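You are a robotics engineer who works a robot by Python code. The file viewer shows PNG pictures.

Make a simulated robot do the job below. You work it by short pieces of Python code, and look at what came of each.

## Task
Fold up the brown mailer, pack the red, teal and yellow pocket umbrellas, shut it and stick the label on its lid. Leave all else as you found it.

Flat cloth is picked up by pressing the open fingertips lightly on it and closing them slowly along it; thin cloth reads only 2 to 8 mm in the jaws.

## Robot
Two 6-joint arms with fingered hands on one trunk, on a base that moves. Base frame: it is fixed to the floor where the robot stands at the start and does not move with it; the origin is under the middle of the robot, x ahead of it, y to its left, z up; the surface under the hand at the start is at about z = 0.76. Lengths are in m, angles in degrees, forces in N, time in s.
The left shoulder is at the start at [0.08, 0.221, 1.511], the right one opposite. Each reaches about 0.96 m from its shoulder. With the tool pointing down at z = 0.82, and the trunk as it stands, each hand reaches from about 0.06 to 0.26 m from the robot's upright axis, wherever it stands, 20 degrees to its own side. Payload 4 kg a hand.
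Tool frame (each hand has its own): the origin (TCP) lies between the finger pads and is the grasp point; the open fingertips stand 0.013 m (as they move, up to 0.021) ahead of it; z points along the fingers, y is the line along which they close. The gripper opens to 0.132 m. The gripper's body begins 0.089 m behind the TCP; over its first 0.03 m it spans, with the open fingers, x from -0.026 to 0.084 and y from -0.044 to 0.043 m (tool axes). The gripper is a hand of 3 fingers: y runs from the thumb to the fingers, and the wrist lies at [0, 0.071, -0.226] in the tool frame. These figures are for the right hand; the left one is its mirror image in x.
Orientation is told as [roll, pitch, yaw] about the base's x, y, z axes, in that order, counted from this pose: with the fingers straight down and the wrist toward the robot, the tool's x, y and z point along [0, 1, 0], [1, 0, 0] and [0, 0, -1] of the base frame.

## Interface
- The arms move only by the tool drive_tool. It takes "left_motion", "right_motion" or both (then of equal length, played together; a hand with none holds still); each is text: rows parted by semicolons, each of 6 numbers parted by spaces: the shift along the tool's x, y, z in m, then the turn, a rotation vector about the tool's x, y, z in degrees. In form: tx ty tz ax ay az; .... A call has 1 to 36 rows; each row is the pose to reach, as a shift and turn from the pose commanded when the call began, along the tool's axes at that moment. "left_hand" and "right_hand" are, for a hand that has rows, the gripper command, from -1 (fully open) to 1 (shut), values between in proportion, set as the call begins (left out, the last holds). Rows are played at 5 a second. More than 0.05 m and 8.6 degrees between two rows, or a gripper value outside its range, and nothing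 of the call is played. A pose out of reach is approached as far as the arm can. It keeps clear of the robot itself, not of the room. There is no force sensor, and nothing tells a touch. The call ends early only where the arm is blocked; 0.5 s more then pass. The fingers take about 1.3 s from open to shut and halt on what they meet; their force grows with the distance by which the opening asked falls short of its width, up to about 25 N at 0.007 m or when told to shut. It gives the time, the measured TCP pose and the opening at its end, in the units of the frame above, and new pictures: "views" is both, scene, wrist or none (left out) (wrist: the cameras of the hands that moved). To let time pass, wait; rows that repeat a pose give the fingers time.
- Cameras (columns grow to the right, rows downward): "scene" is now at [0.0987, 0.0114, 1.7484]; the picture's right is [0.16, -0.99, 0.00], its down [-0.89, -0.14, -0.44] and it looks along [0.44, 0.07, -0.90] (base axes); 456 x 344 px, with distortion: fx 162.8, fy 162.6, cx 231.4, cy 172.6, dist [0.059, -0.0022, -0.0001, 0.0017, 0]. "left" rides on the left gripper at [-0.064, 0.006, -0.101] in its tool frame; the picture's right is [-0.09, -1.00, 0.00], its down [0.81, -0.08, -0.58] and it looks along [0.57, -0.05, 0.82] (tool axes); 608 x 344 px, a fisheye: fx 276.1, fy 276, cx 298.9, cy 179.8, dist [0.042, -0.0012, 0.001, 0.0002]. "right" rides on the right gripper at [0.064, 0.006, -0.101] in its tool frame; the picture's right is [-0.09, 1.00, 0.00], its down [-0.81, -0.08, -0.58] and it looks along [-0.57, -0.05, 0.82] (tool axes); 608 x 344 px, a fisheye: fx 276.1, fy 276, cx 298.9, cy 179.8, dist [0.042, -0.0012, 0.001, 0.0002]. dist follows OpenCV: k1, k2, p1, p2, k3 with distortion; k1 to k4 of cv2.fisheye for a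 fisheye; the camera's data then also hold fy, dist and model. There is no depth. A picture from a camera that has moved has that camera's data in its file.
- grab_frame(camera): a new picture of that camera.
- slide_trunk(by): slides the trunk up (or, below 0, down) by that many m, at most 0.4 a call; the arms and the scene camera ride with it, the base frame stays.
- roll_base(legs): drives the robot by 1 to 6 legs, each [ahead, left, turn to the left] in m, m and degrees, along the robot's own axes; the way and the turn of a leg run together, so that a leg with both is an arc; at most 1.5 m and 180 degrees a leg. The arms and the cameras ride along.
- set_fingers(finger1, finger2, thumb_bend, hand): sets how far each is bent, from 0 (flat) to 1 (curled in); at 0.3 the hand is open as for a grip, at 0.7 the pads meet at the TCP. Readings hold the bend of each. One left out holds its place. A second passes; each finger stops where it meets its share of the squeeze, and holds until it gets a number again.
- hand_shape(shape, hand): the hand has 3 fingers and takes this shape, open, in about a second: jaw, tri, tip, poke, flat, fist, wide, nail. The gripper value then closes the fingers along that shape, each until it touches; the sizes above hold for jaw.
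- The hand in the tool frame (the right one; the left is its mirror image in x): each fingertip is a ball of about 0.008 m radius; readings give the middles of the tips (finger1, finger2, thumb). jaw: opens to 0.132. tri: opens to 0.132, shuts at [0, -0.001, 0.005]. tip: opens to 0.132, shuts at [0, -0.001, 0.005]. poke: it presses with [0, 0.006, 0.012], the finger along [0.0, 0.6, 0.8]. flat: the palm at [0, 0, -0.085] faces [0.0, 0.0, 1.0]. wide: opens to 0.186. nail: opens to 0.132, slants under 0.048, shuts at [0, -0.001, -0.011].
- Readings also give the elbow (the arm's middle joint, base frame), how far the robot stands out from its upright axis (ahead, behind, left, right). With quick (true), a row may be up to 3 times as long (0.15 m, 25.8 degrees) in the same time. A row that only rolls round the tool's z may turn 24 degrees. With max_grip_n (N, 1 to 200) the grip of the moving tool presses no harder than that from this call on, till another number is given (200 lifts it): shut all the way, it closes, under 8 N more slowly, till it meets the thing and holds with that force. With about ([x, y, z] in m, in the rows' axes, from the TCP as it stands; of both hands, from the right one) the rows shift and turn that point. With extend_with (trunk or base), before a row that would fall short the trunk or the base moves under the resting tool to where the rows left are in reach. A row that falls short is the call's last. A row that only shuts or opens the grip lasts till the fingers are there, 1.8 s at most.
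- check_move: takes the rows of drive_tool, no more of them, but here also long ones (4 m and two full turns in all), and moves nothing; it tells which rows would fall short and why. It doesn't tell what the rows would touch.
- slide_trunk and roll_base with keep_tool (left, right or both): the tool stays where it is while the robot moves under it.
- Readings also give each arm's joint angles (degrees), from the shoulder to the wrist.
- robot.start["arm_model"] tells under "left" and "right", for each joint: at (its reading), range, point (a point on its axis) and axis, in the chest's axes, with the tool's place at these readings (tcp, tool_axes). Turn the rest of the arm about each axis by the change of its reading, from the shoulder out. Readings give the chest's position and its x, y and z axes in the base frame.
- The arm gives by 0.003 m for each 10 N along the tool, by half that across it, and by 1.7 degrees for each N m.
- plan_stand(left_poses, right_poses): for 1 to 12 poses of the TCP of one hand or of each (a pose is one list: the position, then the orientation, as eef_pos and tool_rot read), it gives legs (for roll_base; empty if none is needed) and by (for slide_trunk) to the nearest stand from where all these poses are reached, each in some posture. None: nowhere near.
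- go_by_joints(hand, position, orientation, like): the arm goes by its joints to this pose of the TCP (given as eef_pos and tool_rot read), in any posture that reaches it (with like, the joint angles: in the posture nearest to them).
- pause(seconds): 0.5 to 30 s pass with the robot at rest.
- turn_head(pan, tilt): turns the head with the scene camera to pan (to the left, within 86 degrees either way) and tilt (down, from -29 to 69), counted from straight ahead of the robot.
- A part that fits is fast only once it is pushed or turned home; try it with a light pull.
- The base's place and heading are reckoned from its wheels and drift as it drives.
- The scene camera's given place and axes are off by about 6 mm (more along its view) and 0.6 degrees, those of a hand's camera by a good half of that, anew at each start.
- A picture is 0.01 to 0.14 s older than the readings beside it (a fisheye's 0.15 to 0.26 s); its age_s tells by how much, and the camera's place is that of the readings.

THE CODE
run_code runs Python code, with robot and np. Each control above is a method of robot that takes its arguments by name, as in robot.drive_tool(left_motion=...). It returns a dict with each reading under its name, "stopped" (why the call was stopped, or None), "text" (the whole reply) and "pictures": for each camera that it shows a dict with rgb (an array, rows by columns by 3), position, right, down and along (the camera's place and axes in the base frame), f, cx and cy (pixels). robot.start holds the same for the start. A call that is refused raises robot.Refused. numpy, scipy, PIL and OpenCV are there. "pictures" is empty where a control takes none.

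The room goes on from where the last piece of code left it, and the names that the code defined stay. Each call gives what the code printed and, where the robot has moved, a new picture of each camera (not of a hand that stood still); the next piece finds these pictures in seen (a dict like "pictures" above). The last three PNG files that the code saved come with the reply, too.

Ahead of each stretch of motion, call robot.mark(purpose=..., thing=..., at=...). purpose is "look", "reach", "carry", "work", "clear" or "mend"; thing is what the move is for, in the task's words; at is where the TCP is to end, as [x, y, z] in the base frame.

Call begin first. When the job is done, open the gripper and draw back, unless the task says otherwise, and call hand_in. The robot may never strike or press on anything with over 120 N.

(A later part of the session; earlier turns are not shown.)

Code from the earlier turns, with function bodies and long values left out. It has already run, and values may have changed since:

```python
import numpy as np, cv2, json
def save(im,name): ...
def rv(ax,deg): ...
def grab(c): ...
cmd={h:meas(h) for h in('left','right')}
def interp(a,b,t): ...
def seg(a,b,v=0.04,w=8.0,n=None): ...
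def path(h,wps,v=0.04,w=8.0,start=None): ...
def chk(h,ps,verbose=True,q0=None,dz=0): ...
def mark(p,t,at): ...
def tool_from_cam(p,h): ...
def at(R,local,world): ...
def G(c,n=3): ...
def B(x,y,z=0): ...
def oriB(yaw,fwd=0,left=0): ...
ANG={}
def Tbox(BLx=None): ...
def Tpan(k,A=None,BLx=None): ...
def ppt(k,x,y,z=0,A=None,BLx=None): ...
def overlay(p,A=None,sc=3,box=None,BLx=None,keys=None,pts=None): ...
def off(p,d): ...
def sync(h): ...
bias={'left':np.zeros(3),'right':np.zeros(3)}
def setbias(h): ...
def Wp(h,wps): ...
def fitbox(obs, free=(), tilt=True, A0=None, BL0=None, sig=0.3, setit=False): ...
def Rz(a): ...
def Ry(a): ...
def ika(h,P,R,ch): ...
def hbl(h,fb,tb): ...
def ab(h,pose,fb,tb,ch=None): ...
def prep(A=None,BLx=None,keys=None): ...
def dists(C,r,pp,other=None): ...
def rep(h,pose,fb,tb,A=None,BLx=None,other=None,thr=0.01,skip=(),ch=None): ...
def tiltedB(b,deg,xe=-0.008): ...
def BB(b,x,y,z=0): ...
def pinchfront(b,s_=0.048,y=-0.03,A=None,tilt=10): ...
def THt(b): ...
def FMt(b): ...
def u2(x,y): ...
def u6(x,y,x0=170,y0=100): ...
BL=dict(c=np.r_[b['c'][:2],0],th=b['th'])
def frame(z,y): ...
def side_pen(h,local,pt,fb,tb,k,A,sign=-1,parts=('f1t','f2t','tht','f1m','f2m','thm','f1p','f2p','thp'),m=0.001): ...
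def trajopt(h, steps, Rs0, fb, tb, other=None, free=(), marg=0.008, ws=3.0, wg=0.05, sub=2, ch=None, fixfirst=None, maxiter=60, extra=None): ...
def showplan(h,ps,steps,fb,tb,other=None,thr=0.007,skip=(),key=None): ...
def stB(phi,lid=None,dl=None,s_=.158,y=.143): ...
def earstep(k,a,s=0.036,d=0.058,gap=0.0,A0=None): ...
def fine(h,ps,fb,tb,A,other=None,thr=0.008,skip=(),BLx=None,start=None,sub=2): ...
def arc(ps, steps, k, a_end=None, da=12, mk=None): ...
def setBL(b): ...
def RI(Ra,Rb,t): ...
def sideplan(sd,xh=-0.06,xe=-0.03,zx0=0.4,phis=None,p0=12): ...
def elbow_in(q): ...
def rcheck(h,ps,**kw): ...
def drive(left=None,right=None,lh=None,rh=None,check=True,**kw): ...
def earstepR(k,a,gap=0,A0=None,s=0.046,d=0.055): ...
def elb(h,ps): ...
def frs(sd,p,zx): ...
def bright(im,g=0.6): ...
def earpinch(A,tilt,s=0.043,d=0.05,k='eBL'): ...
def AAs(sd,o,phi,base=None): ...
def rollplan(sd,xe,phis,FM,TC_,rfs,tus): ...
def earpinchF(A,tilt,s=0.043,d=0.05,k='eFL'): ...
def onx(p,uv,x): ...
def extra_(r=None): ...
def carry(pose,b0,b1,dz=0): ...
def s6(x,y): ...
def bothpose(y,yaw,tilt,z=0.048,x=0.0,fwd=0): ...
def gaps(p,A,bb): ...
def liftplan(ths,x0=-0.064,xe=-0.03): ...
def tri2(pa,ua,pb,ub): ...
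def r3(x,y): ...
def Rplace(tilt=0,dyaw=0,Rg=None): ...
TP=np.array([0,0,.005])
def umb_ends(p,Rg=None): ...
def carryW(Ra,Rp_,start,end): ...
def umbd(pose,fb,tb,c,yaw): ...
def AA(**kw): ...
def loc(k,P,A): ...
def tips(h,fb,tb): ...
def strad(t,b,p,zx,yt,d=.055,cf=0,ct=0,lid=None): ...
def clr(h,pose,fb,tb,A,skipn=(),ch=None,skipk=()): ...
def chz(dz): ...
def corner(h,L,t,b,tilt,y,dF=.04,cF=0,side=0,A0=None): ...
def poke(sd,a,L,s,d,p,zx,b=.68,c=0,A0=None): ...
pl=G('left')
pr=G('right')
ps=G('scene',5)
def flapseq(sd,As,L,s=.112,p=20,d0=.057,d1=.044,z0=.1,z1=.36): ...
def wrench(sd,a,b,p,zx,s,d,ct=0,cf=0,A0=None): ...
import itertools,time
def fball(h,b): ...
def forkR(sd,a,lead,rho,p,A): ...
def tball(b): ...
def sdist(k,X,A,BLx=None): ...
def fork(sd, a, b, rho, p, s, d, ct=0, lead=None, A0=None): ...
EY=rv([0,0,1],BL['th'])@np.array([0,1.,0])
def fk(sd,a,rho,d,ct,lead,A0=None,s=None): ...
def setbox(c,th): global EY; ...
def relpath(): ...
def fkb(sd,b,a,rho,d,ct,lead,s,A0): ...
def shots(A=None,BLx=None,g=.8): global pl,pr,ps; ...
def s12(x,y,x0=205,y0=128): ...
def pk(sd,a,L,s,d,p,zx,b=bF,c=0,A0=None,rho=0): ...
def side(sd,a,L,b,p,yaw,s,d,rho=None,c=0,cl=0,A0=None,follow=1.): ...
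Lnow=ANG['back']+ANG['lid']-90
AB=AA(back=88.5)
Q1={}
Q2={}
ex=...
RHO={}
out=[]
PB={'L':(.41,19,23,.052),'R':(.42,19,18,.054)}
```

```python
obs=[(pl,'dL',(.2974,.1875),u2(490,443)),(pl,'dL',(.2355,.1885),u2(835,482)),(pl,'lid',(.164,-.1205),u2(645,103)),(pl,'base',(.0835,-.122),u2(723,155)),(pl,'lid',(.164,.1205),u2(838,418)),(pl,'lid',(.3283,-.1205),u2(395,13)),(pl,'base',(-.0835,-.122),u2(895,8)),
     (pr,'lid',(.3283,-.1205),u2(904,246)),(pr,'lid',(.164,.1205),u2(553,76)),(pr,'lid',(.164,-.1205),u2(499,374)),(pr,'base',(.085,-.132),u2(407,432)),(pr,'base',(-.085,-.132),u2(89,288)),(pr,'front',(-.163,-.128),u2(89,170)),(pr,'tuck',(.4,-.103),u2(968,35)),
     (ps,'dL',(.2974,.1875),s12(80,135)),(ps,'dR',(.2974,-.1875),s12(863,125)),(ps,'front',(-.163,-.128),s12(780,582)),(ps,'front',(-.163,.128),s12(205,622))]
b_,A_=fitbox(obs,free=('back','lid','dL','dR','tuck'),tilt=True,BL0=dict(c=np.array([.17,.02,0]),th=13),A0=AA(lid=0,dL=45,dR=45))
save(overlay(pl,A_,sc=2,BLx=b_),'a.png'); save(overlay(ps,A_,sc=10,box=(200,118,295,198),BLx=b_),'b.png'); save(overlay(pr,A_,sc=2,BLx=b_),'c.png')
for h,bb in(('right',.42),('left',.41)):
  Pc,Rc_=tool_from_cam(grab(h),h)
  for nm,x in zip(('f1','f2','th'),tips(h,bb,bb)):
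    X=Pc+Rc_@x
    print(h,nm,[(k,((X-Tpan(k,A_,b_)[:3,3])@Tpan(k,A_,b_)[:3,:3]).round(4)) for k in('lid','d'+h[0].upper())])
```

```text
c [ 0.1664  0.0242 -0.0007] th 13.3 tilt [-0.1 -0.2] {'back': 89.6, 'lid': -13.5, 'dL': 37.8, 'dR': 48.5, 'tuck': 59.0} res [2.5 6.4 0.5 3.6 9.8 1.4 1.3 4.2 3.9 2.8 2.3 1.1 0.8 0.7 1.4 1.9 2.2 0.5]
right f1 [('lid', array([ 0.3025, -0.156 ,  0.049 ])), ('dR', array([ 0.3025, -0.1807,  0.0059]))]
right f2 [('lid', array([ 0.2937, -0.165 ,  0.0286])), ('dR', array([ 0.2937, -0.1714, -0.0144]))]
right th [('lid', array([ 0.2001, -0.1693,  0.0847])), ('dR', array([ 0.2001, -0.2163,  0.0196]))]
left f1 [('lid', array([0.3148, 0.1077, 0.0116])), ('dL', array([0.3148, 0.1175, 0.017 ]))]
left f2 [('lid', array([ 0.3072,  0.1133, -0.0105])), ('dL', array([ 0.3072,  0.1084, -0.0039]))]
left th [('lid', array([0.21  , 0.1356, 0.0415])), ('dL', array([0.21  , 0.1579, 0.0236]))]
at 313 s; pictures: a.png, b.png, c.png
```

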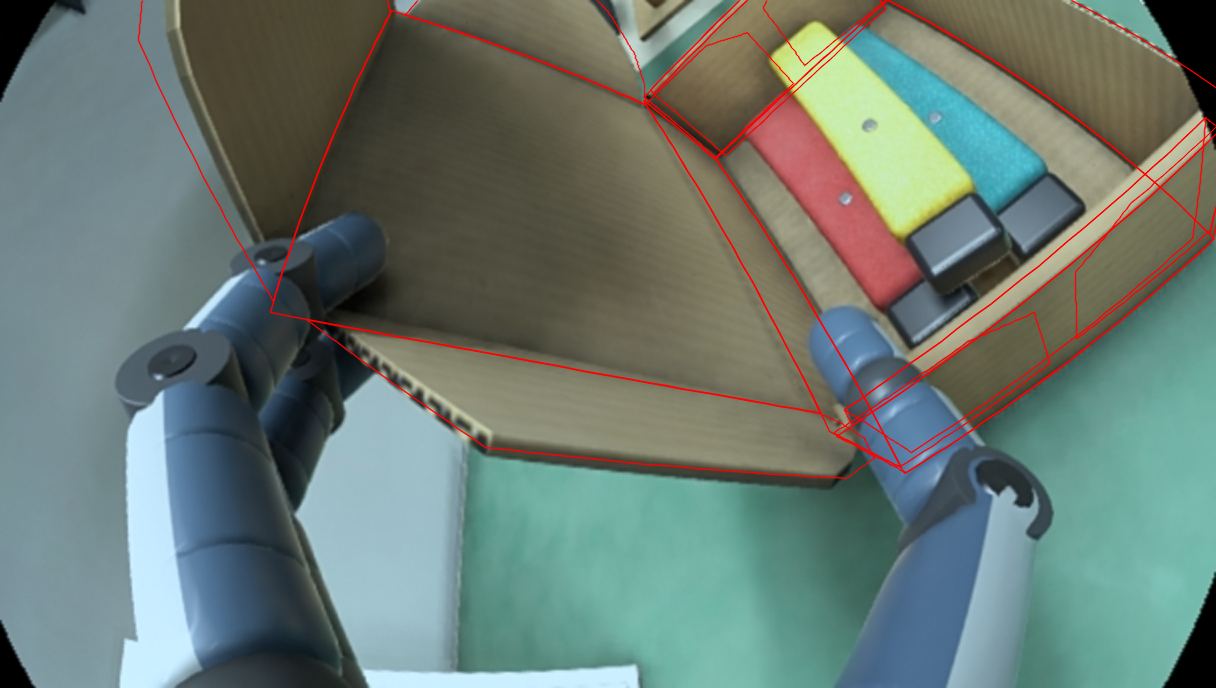

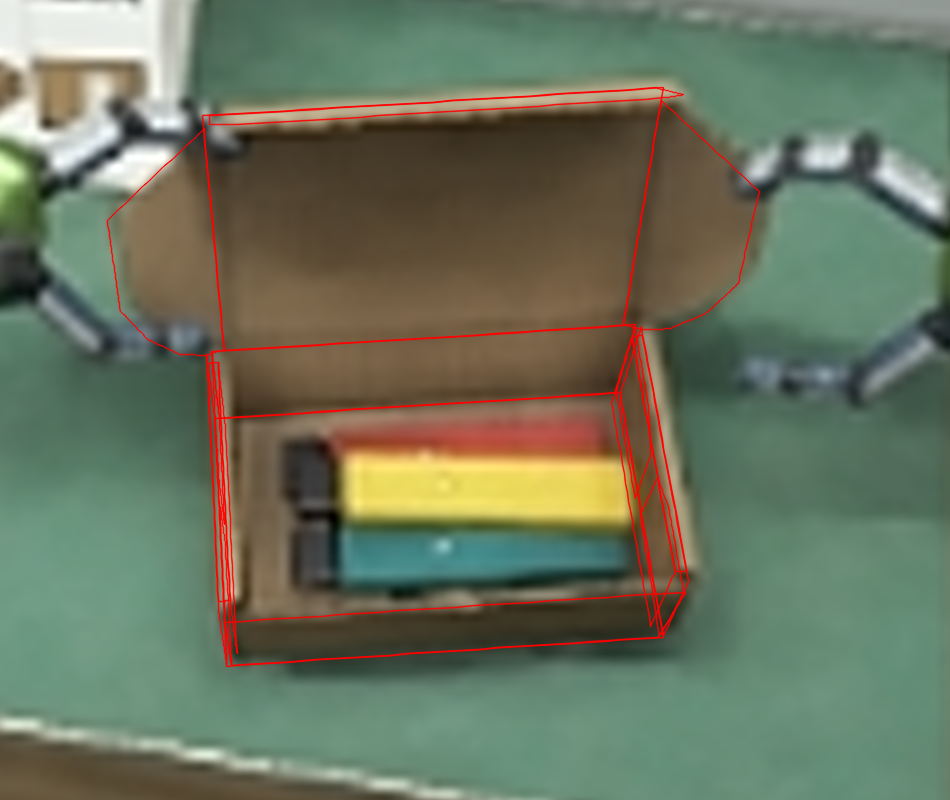

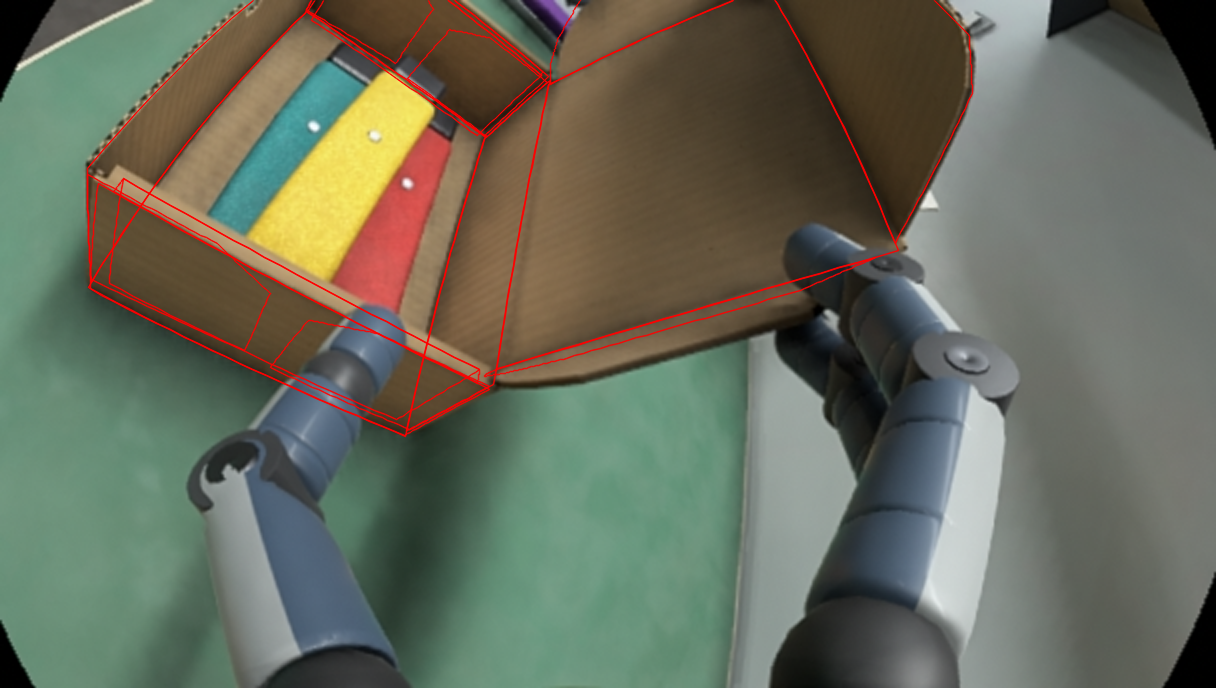

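```python
setbox(b_['c'],b_['th']); ANG.update({k:float(A_[k]) for k in('back','lid','dL','dR','tuck')}); ex=rv([0,0,1],BL['th'])@np.array([1.,0,0])
def true(h): return (cmd[h][0]+bias[h],cmd[h][1])
def fineb(h,ps,bs,A,thr=.006,skip=(),sub=4,other=None):
    a=true(h); best={}
    for i,b in enumerate(ps):
        b=(b[0]+bias[h],b[1]); row={}
        for t in np.arange(1,sub+1)/sub:
            bb=round(bs(i+t) if callable(bs) else bs,2); Ai=A(i+t) if callable(A) else A
            n,C,r,q,over=ab(h,interp(a,b,t),bb,bb); D=dists(C,r,prep(Ai),other)
            for k,d in D.items():
                if k in skip: continue
                for nm in set(n[d<(.03 if k=='arm' else thr)]): row[k+':'+nm]=min(row.get(k+':'+nm,99),round(d[n==nm].min()*1000))
        if row or i==len(ps)-1 or over>0.005 or q[4]<-112: print('  ',i,' '.join('%s=%d'%kv for kv in sorted(row.items())),q.round().astype(int).tolist(),'OVER %.3f'%over if over>0 else '')
        a=b
def lidmove(pose,A0,A1,BL0=None,BL1=None):
    T=Tpan('lid',A1,BL1)@np.linalg.inv(Tpan('lid',A0,BL0)); return (T[:3,:3]@pose[0]+T[:3,3],T[:3,:3]@pose[1])
cR=true('right'); Rg=oriB(90,16,3)
gp=at(Rg,TP,B(-.058,-.127,.064))
w1=(cR[0]-cR[1][:,2]*.04+np.array([0,0,.004]),cR[1])
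w2=(w1[0]-ex*.06+np.array([0,0,-.005]),RI(cR[1],Rg,.25))
w3=at(RI(cR[1],Rg,.75),TP,B(-.05,-.15,.135))
w4=at(Rg,TP,B(-.06,-.128,.098))
pR=path('right',Wp('right',[w1+(.02,),w2,w3,w4,gp+(.018,)]),v=.035,w=8.3); print(len(pR)); chk('right',pR); elb('right',pR)
Arel=AA(lid=-3,dR=50,dL=45)
fineb('right',pR,lambda t:.42 if t<2 else min(.6,.42+.06*(t-2)),lambda t:ANG if t<3 else AA(lid=min(-3,-13.5+(t-3)*2.1),dR=50))
```

```text
17
right 17 rows; ik err 0.0277 min [ -20.    3.   38.  -39. -115.  -88.] max [ 15.  42. 101.  32. -88. -77.] end [-20.   3.  94. -39. -88. -78.] maxstep 15.0
[(0.347, -0.284), (0.347, -0.29), (0.347, -0.296), (0.318, -0.286), (0.294, -0.277), (0.271, -0.268), (0.258, -0.256), (0.244, -0.244), (0.229, -0.234), (0.213, -0.224), (0.196, -0.216), (0.178, -0.209), (0.161, -0.205), (0.144, -0.203), (0.129, -0.202), (0.129, -0.203), (0.129, -0.202)]
   0 dR:f1t=-1 [13, 40, 41, 33, -110, -76] 
   1 dR:f1t=5 [14, 41, 41, 32, -112, -76] 
   2  [15, 41, 42, 32, -113, -77] 
   3  [15, 35, 56, 27, -116, -77] 
   4  [14, 30, 67, 22, -119, -79] 
   5  [13, 26, 76, 16, -120, -82] 
   6  [10, 23, 82, 10, -118, -83] 
   7  [7, 21, 87, 4, -116, -85] 
   8  [4, 18, 91, -1, -114, -86] 
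   16  [-21, 3, 95, -39, -88, -78]
at 313 s; pictures: none, as the robot has not moved
```

```python
w1=(cR[0]-cR[1][:,2]*.035+np.array([0,0,-.002]),cR[1])
Rm=rv(EY,6)@frs('R',22,.25)
w2=(w1[0]-ex*.065+np.array([0,0,-.018]),Rm)
w3=at(frs('R',52,.3),TP,B(-.045,-.165,.13))
w4=at(Rg,TP,B(-.06,-.129,.098))
pR=path('right',Wp('right',[w1+(.02,),w2,w3,w4,gp+(.018,)]),v=.035,w=8.3); print(len(pR)); chk('right',pR); elb('right',pR)
fineb('right',pR,lambda t:.42 if t<2 else min(.6,.42+.06*(t-2)),lambda t:ANG if t<3 else AA(lid=min(-3,-13.5+(t-3)*2.1),dR=50))
cL=true('left')
pL=Wp('left',[lidmove(cL,ANG,AA(lid=l)) for l in np.linspace(-13.5,-4,6)[1:]]); chk('left',pL)
rcheck('right',pR);
```

```text
18
right 18 rows; ik err 0.0001 min [ -20.    3.   37.  -39. -110. -102.] max [ 17.  42. 102.  32. -88. -77.] end [-20.   3.  94. -39. -88. -78.] maxstep 10.0
[(0.348, -0.286), (0.349, -0.294), (0.325, -0.289), (0.304, -0.285), (0.283, -0.281), (0.263, -0.277), (0.244, -0.273), (0.224, -0.26), (0.204, -0.248), (0.183, -0.238), (0.163, -0.228), (0.153, -0.222), (0.144, -0.216), (0.137, -0.211), (0.132, -0.207), (0.129, -0.203), (0.129, -0.203), (0.129, -0.202)]
   0 dR:f1t=-1 [13, 41, 40, 32, -110, -76] 
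   17  [-21, 3, 95, -39, -88, -78] 
left 5 rows; ik err 0.0001 min [  15.   18.   69.   38. -110.  -64.] max [  15.   23.   77.   38. -106.  -61.] end [  15.   18.   77.   38. -106.  -64.] maxstep 2.0
check: ['every row is in reach', 'right fingertips at the last pose, as now bent (base frame): [[0.617, -0.003, 0.824], [0.639, -0.008, 0.83], [0.603, -0.112, 0.822]]']
at 313 s; pictures: scene
```

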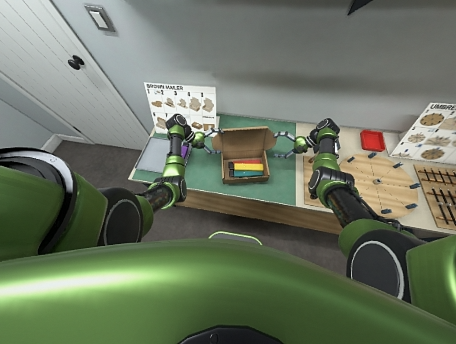

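```python
mark('mend','brown mailer (right side wall)',gp[0])
drive(None,pR[:2])
drive(pL,pR[2:16],rh=0.5); ANG.update(lid=-4,dR=50,dL=45)
for h in cmd: setbias(h)
def shots(A=None,BLx=None,g=.8):
    global pl,ps,pr
    pl=G('left'); ps=G('scene',5); pr=G('right')
    save(bright(overlay(pl,A,sc=2,BLx=BLx),g),'a.png'); save(bright(overlay(ps,A,sc=12,box=(205,123,290,198),BLx=BLx),g),'b.png'); save(bright(overlay(pr,A,sc=2,BLx=BLx),g),'c.png')
def s12(x,y,x0=205,y0=123): return ((x+.5)/12-.5+x0,(y+.5)/12-.5+y0)
shots()
```

```text
right P=[ 0.2487 -0.1647  0.9449] dP=[-1.7 -0.1  1.5] dR=0.3 gap=0.0934 bend=[0.42, 0.42, 0.42] q=[  15.   41.   41.   32. -112.  -78.]
left P=[0.2084 0.1686 0.9391] dP=[1.7 1.5 2.1] dR=0.2 gap=0.0953 bend=[0.41, 0.41, 0.42] q=[  15.   18.   78.   38. -107.  -64.]
right P=[ 0.1359 -0.1181  0.8629] dP=[-2.7 -0.4  1.7] dR=0.2 gap=0.0322 bend=[0.6, 0.6, 0.6] q=[-20.   2. 101. -39. -93. -82.]
bias left [1.4 1.1 0.9]
bias right [-0.4  1.5  3.1]
at 317 s; pictures: scene, right, left, a.png, b.png, c.png
```

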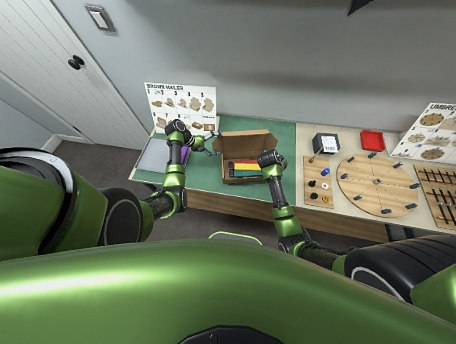

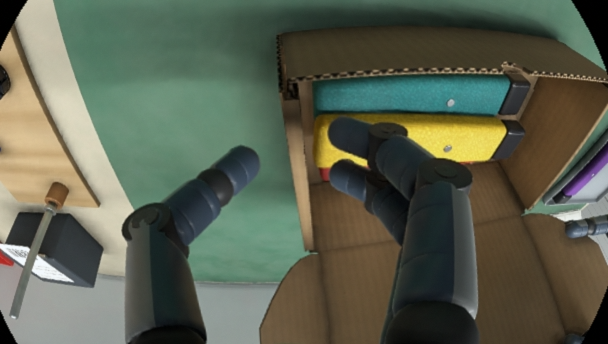

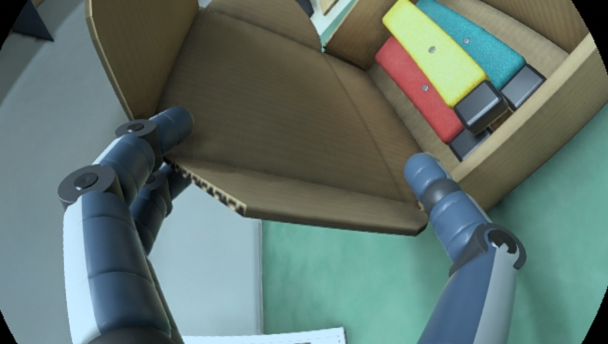

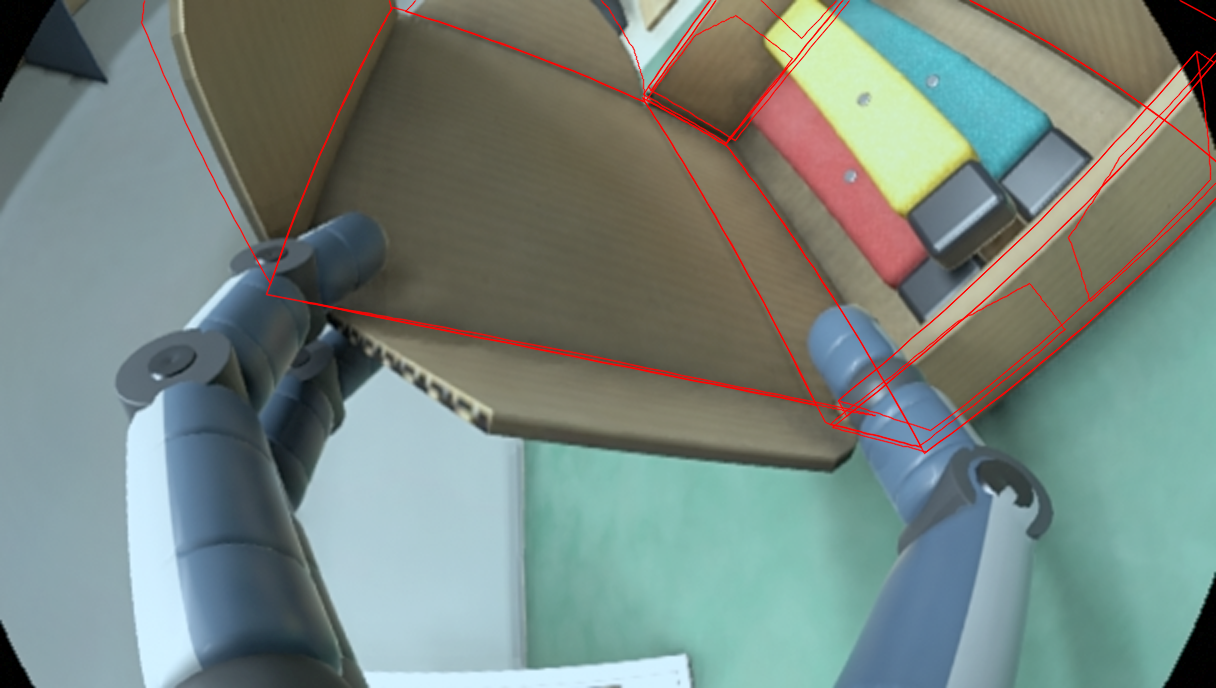

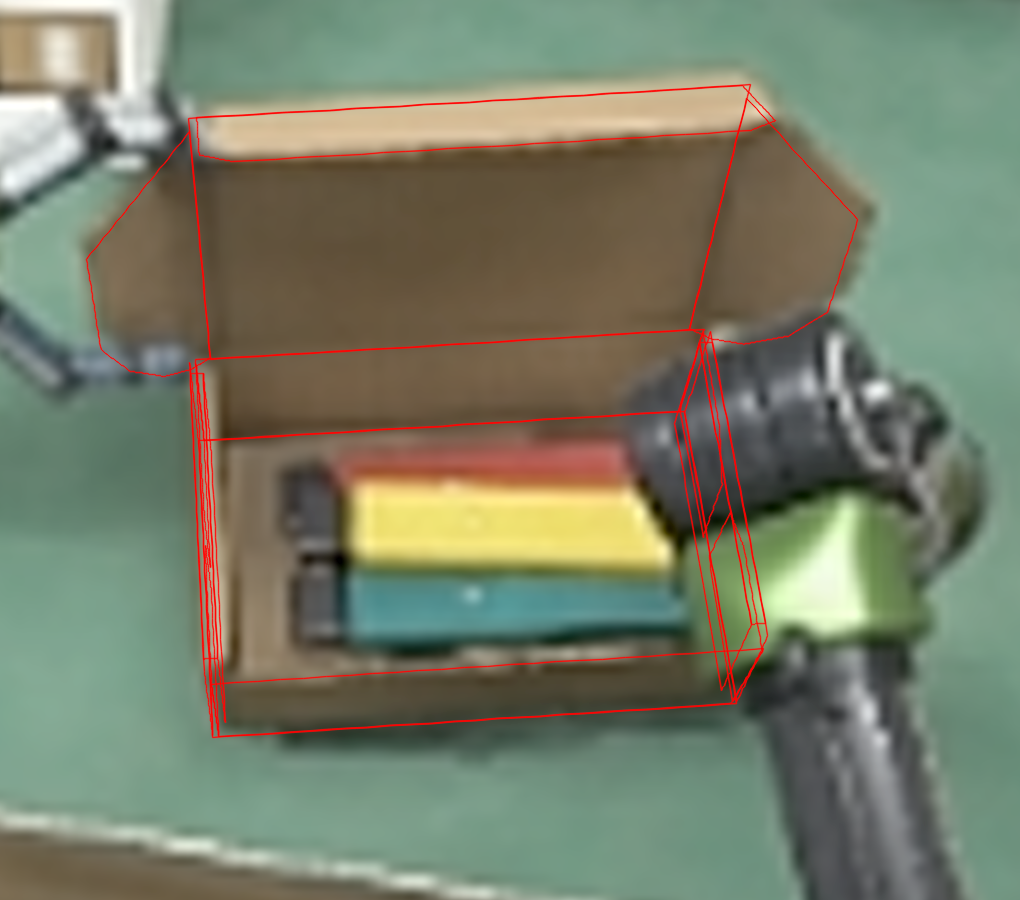

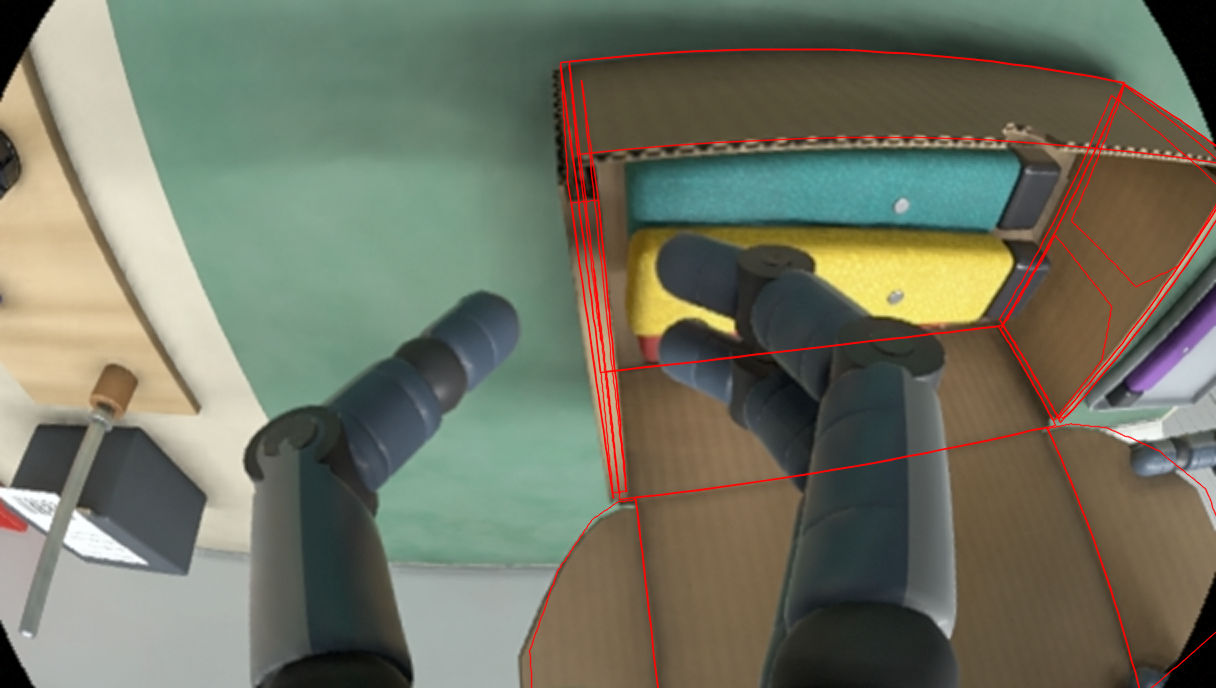

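```python
gp=at(Rg,TP,B(-.057,-.128,.0645))
drive(None,path('right',Wp('right',[gp]),v=.018))
drive(None,[cmd['right']],rh=0.9); setbias('right')
BLa=dict(c=BL['c'].copy(),th=BL['th']); BLb=dict(c=np.array([.132,.007,0]),th=1.0)
def boxmove(pose,B0,B1):
    T=Tbox(B1)@np.linalg.inv(Tbox(B0)); return (T[:3,:3]@pose[0]+T[:3,3],T[:3,:3]@pose[1])
ts=(1-np.cos(np.linspace(0,np.pi,8)[1:]))/2
Bs=[dict(c=BLa['c']+(BLb['c']-BLa['c'])*t,th=BLa['th']+(BLb['th']-BLa['th'])*t) for t in ts]
pR=[boxmove(cmd['right'],BLa,b) for b in Bs]; pL=[boxmove(cmd['left'],BLa,b) for b in Bs]
chk('right',pR); chk('left',pL); elb('right',pR)
pr=G('right'); save(overlay(pr,sc=2),'c.png')
```

```text
right P=[ 0.1356 -0.1174  0.8297] dP=[-3.9 -1.8  1. ] dR=0.2 gap=0.0322 bend=[0.6, 0.6, 0.6] q=[-20.   2.  96. -39. -89. -79.]
right P=[ 0.1356 -0.1177  0.8293] dP=[-3.9 -2.2  0.6] dR=0.2 gap=0.0076 bend=[0.68, 0.68, 0.68] q=[-20.   2.  96. -39. -88. -79.]
bias right [-3.  -1.1  3.7]
right 7 rows; ik err 0.0000 min [-24.  -4.  95. -40. -99. -78.] max [-20.   2. 102. -39. -89. -66.] end [-24.  -4. 102. -40. -99. -66.] maxstep 3.0
left 7 rows; ik err 0.0001 min [  12.   19.   69.   35. -109.  -73.] max [  15.   24.   76.   37. -107.  -65.] end [  12.   24.   69.   35. -109.  -73.] maxstep 2.0
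[(0.127, -0.203), (0.121, -0.205), (0.112, -0.208), (0.102, -0.211), (0.094, -0.214), (0.088, -0.217), (0.086, -0.217)]
at 320 s; pictures: scene, right, c.png
```

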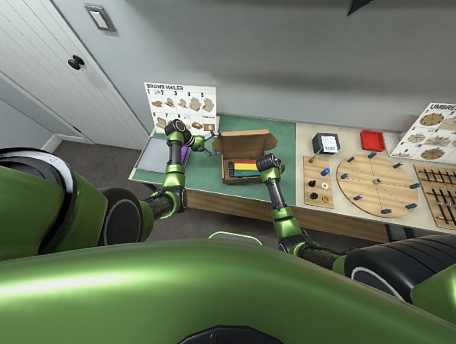

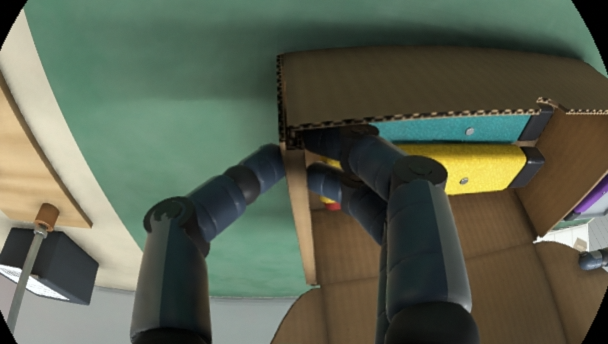

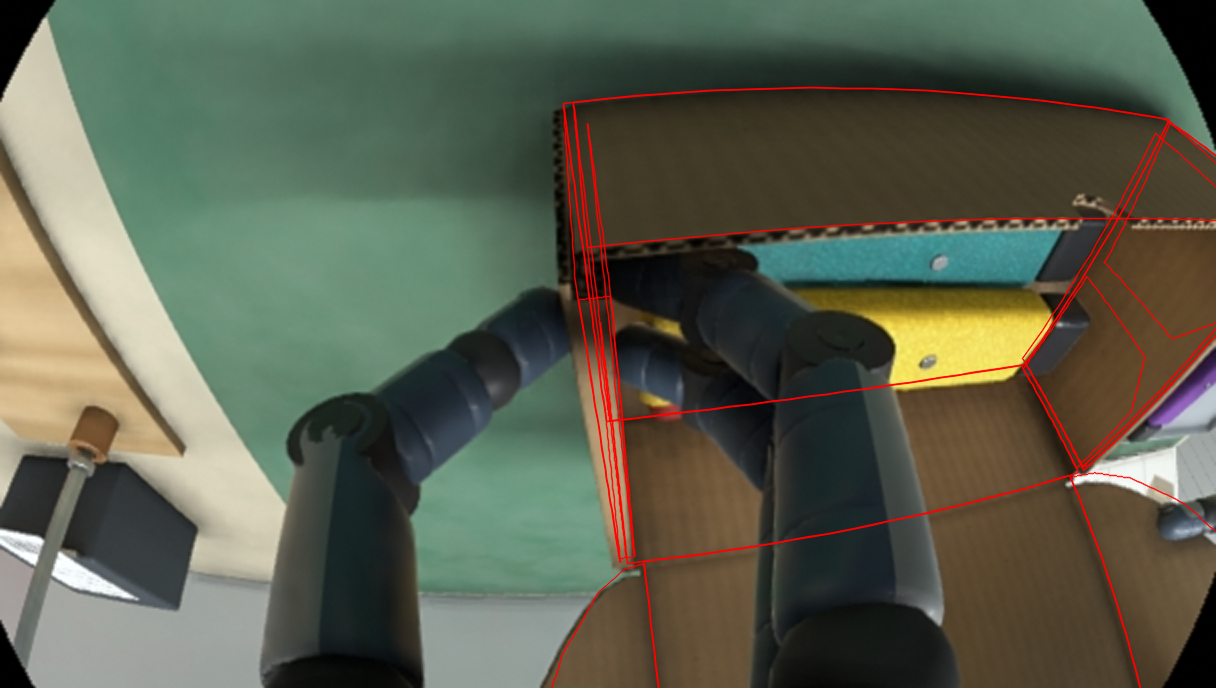

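```python
mark('mend','brown mailer (set it square)',pR[-1][0])
drive(pL,pR); setbox(BLb['c'],BLb['th']); ex=rv([0,0,1],BL['th'])@np.array([1.,0,0])
for h in cmd: setbias(h)
shots()
for L in(15,22,28): print(L,rep('right',true('right'),.68,.68,AA(lid=L,dR=50,tuck=60),thr=.02,skip=('front','oR','iR','sR','eFR')),'|',rep('left',lidmove(true('left'),ANG,AA(lid=L)),.41,.41,AA(lid=L),thr=.012,skip=('lid','dL','tuck')))
```

```text
left P=[0.2031 0.1388 0.9387] dP=[1.4 0.8 1.7] dR=0.3 gap=0.0949 bend=[0.41, 0.41, 0.42] q=[  12.   23.   70.   36. -110.  -72.]
right P=[ 0.0727 -0.1233  0.8314] dP=[-3.2  0.5  2.7] dR=0.2 gap=0.0075 bend=[0.67, 0.67, 0.68] q=[-25.  -5. 104. -40. -99. -66.]
bias left [-0.1  0.5  1.1]
bias right [-0.5 -0.8  5.1]
15  q=[-24, -4, 103, -40, -100, -67] |  q=[13, 12, 84, 37, -98, -84]
22  q=[-24, -4, 103, -40, -100, -67] |  q=[14, 8, 87, 38, -92, -89]
28 tuck:neck=12 q=[-24, -4, 103, -40, -100, -67] |  q=[15, 5, 88, 40, -87, -94]
at 322 s; pictures: scene, right, left, a.png, b.png, c.png
```

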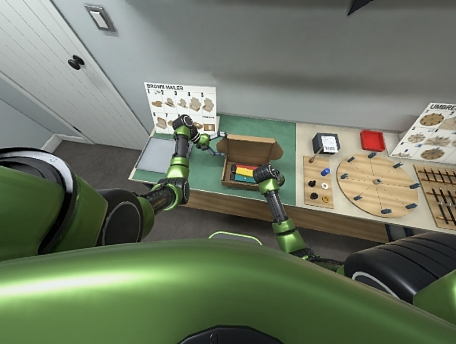

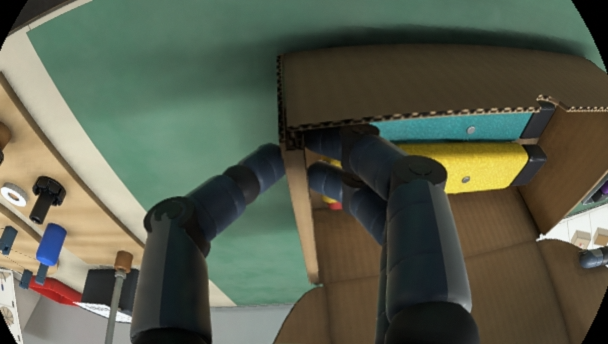

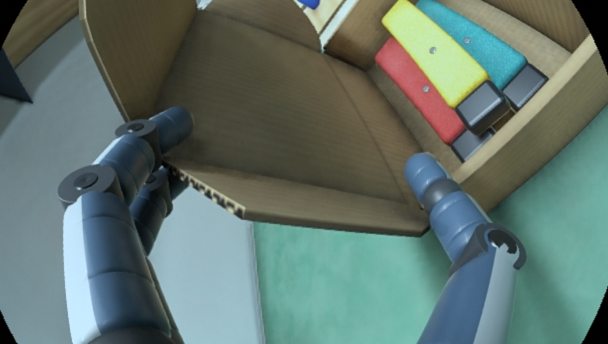

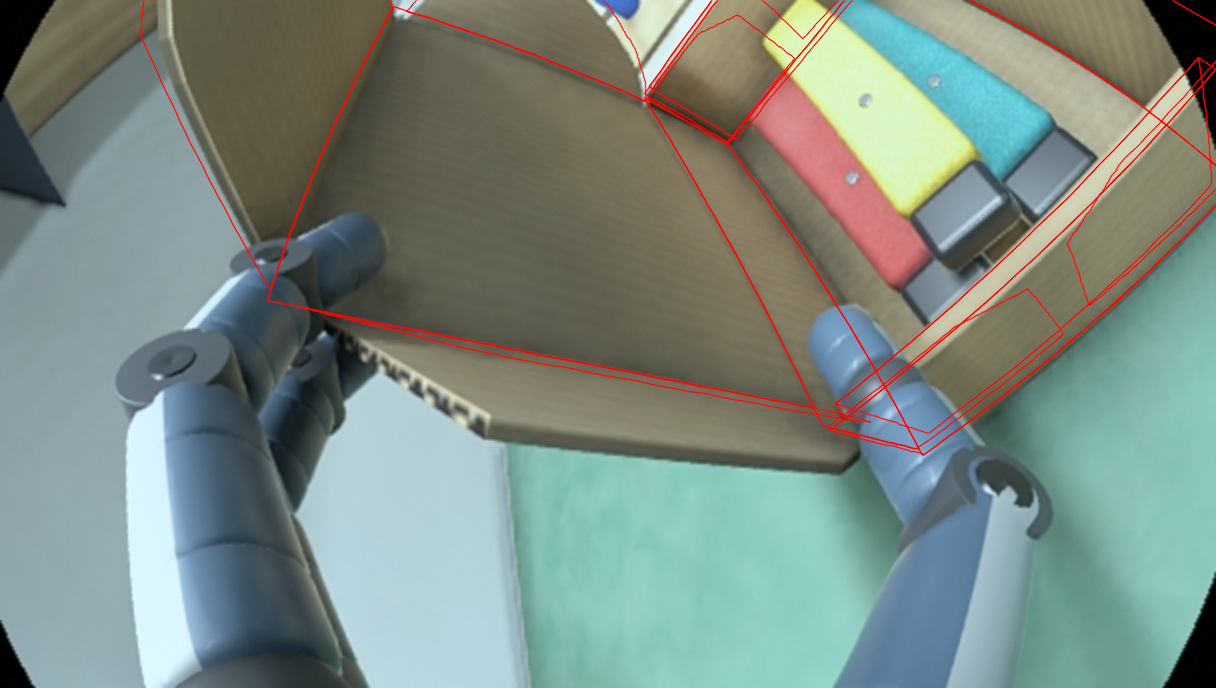

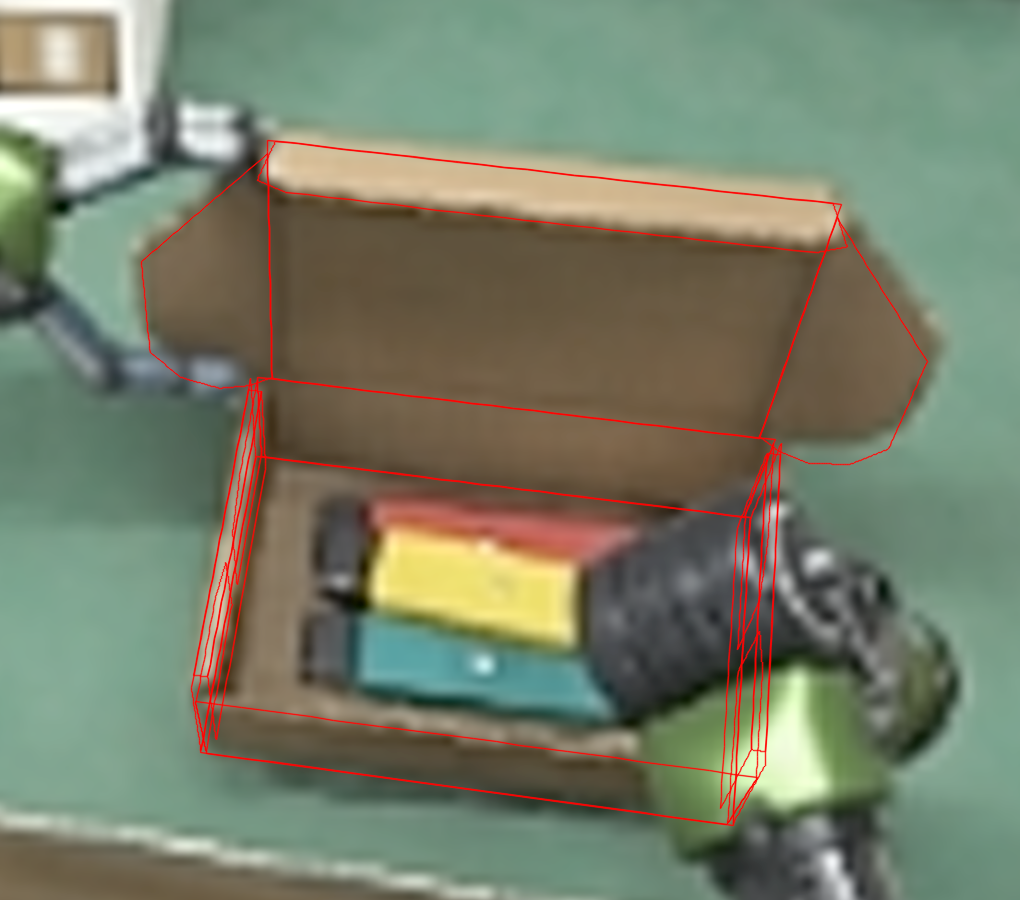

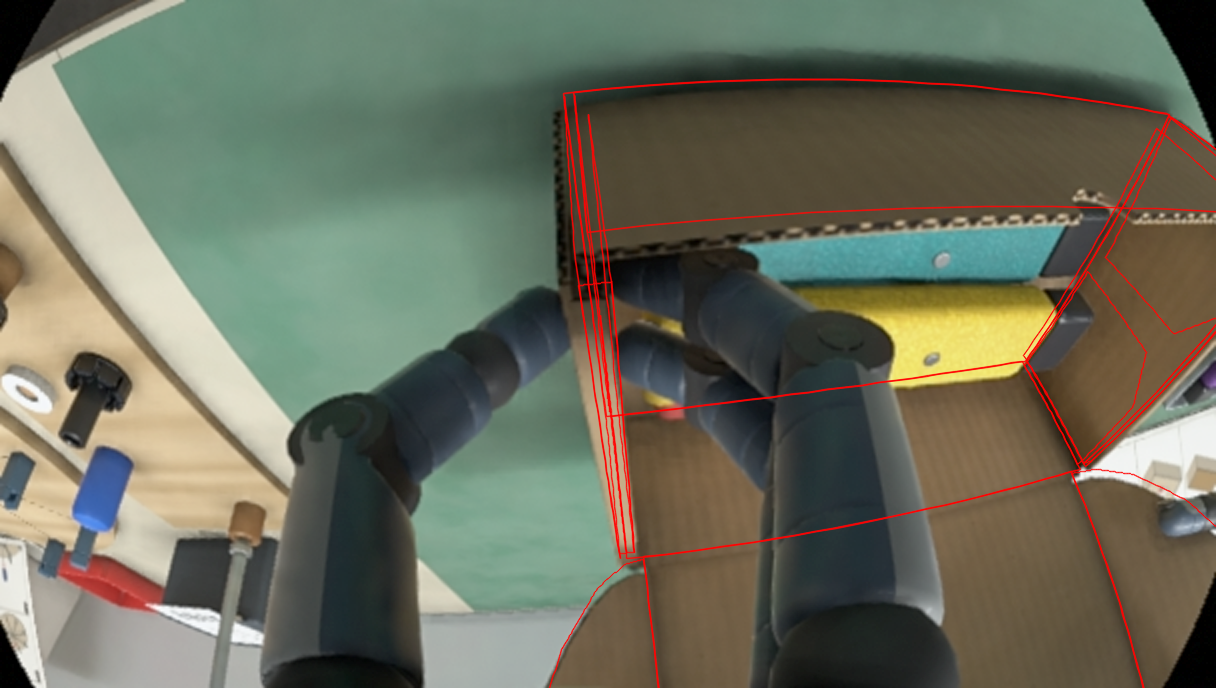

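```python
setbox([.134,.007],1.4); ANG.update(back=88.5,lid=-3,dL=37,dR=48,tuck=60); ex=rv([0,0,1],BL['th'])@np.array([1.,0,0])
cL=true('left'); A_0=dict(ANG)
pL=Wp('left',[lidmove(cL,A_0,AA(lid=l)) for l in(0,5,11,17,23,28,30.5)]); chk('left',pL)
mark('work','lid of the brown mailer (crease its hinge)',pL[-1][0])
drive(pL,[cmd['right']],rh=1.0); ANG.update(lid=30)
shots()
```

```text
left 7 rows; ik err 0.0000 min [  12.    4.   72.   35. -108.  -96.] max [ 15.  22.  88.  40. -85. -75.] end [ 15.   4.  88.  40. -85. -96.] maxstep 5.0
left P=[0.1531 0.1379 0.916 ] dP=[3.  1.1 4.9] dR=0.5 gap=0.0957 bend=[0.41, 0.39, 0.42] q=[ 15.   4.  89.  40. -85. -95.]
right P=[ 0.0733 -0.1244  0.8303] dP=[-2.6 -0.6  1.6] dR=0.3 gap=0.0079 bend=[0.69, 0.68, 0.68] q=[-25.  -5. 103. -40. -99. -66.]
at 324 s; pictures: scene, left, a.png, b.png, c.png
```

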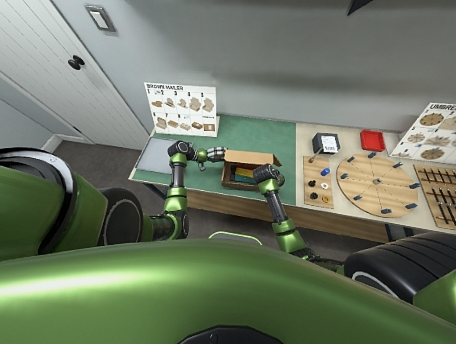

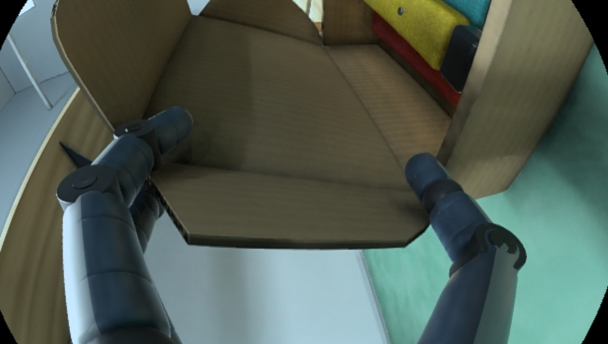

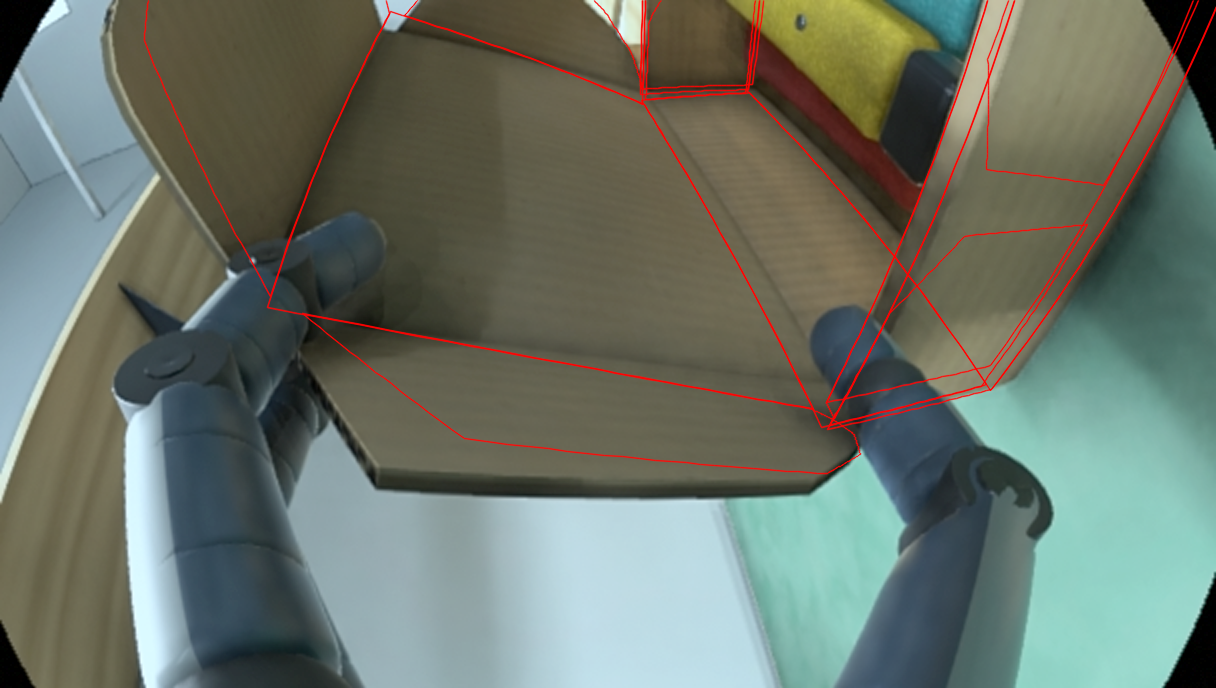

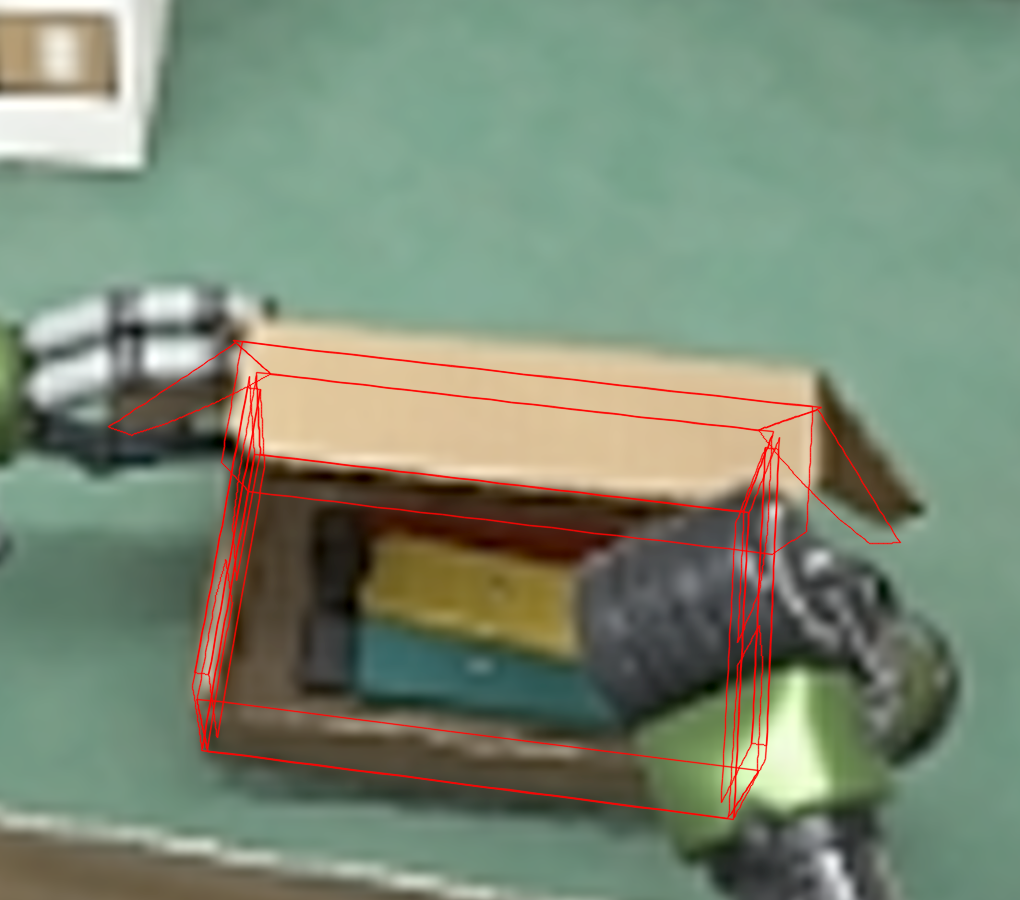

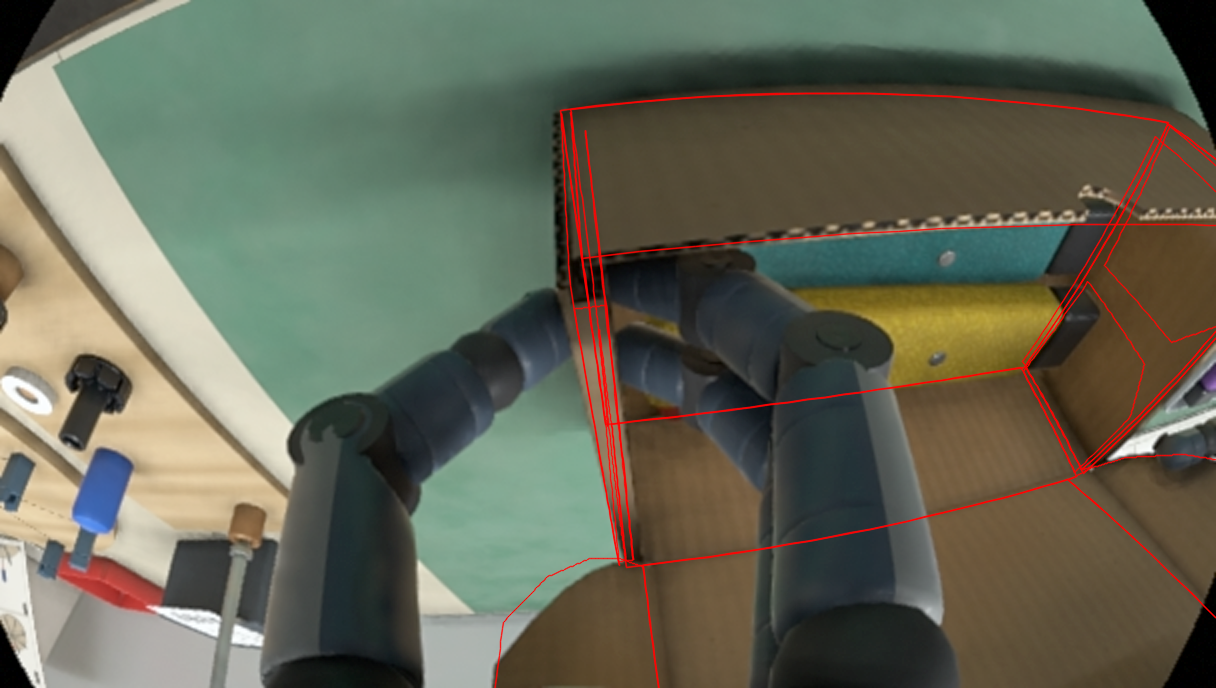

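```python
obs=[(pl,'dL',(.2974,.1875),u2(375,481)),(pl,'dL',(.2355,.1885),u2(810,487)),(pl,'lid',(.164,-.1205),u2(645,92)),(pl,'base',(.0835,-.122),u2(750,88)),(pl,'lid',(.3283,-.1205),u2(384,30)),(pl,'lid',(.321,-.1205),u2(397,31)),(pl,'base',(.085,.132),u2(1015,379)),(pl,'tuck',(.394,.111),u2(105,50)),
     (pr,'lid',(.164,-.1205),u2(642,565)),(pr,'base',(-.086,-.131),u2(560,110)),(pr,'front',(-.163,-.128),u2(570,262)),(pr,'base',(.0835,.122),u2(1027,367)),(pr,'front',(-.158,0),u2(1098,205)),
     (ps,'lid',(.329,.118),s12(246,318)),(ps,'lid',(.329,-.118),s12(820,371)),(ps,'dR',(.2974,-.1875),s12(922,511)),(ps,'front',(-.163,.128),s12(198,707))]
b_,A_=fitbox(obs,free=('back','lid','dL','dR','tuck'),tilt=True,A0=AA(lid=24,dL=30,dR=45))
save(overlay(pl,A_,sc=2,BLx=b_),'a.png'); save(overlay(ps,A_,sc=12,box=(205,123,290,198),BLx=b_),'b.png'); save(overlay(pr,A_,sc=2,BLx=b_),'c.png')
for k,sg in(('dL',1),('dR',-1)):
    print(k,[ (np.linalg.inv(Tbox(b_))@np.r_[ppt(k,x,sg*y,0,A_,b_),1])[:3].round(4).tolist() for x,y in((.168,.134),(.18,.152))])
```

```text
c [0.1291 0.0071 0.0003] th 2.7 tilt [-0.3  0.8] {'back': 93.5, 'lid': 19.1, 'dL': 33.5, 'dR': 42.0, 'tuck': 62.8} res [0.8 1.9 1.1 2.6 1.6 1.8 3.8 1.  2.7 3.1 1.7 5.6 0.2 1.1 0.5 0.4 0.5]
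dL [[0.0725, 0.1318, 0.0786], [0.0588, 0.1468, 0.0859]]
dR [[0.0711, -0.1305, 0.078], [0.0554, -0.1439, 0.0845]]
at 324 s; pictures: a.png, b.png, c.png
```

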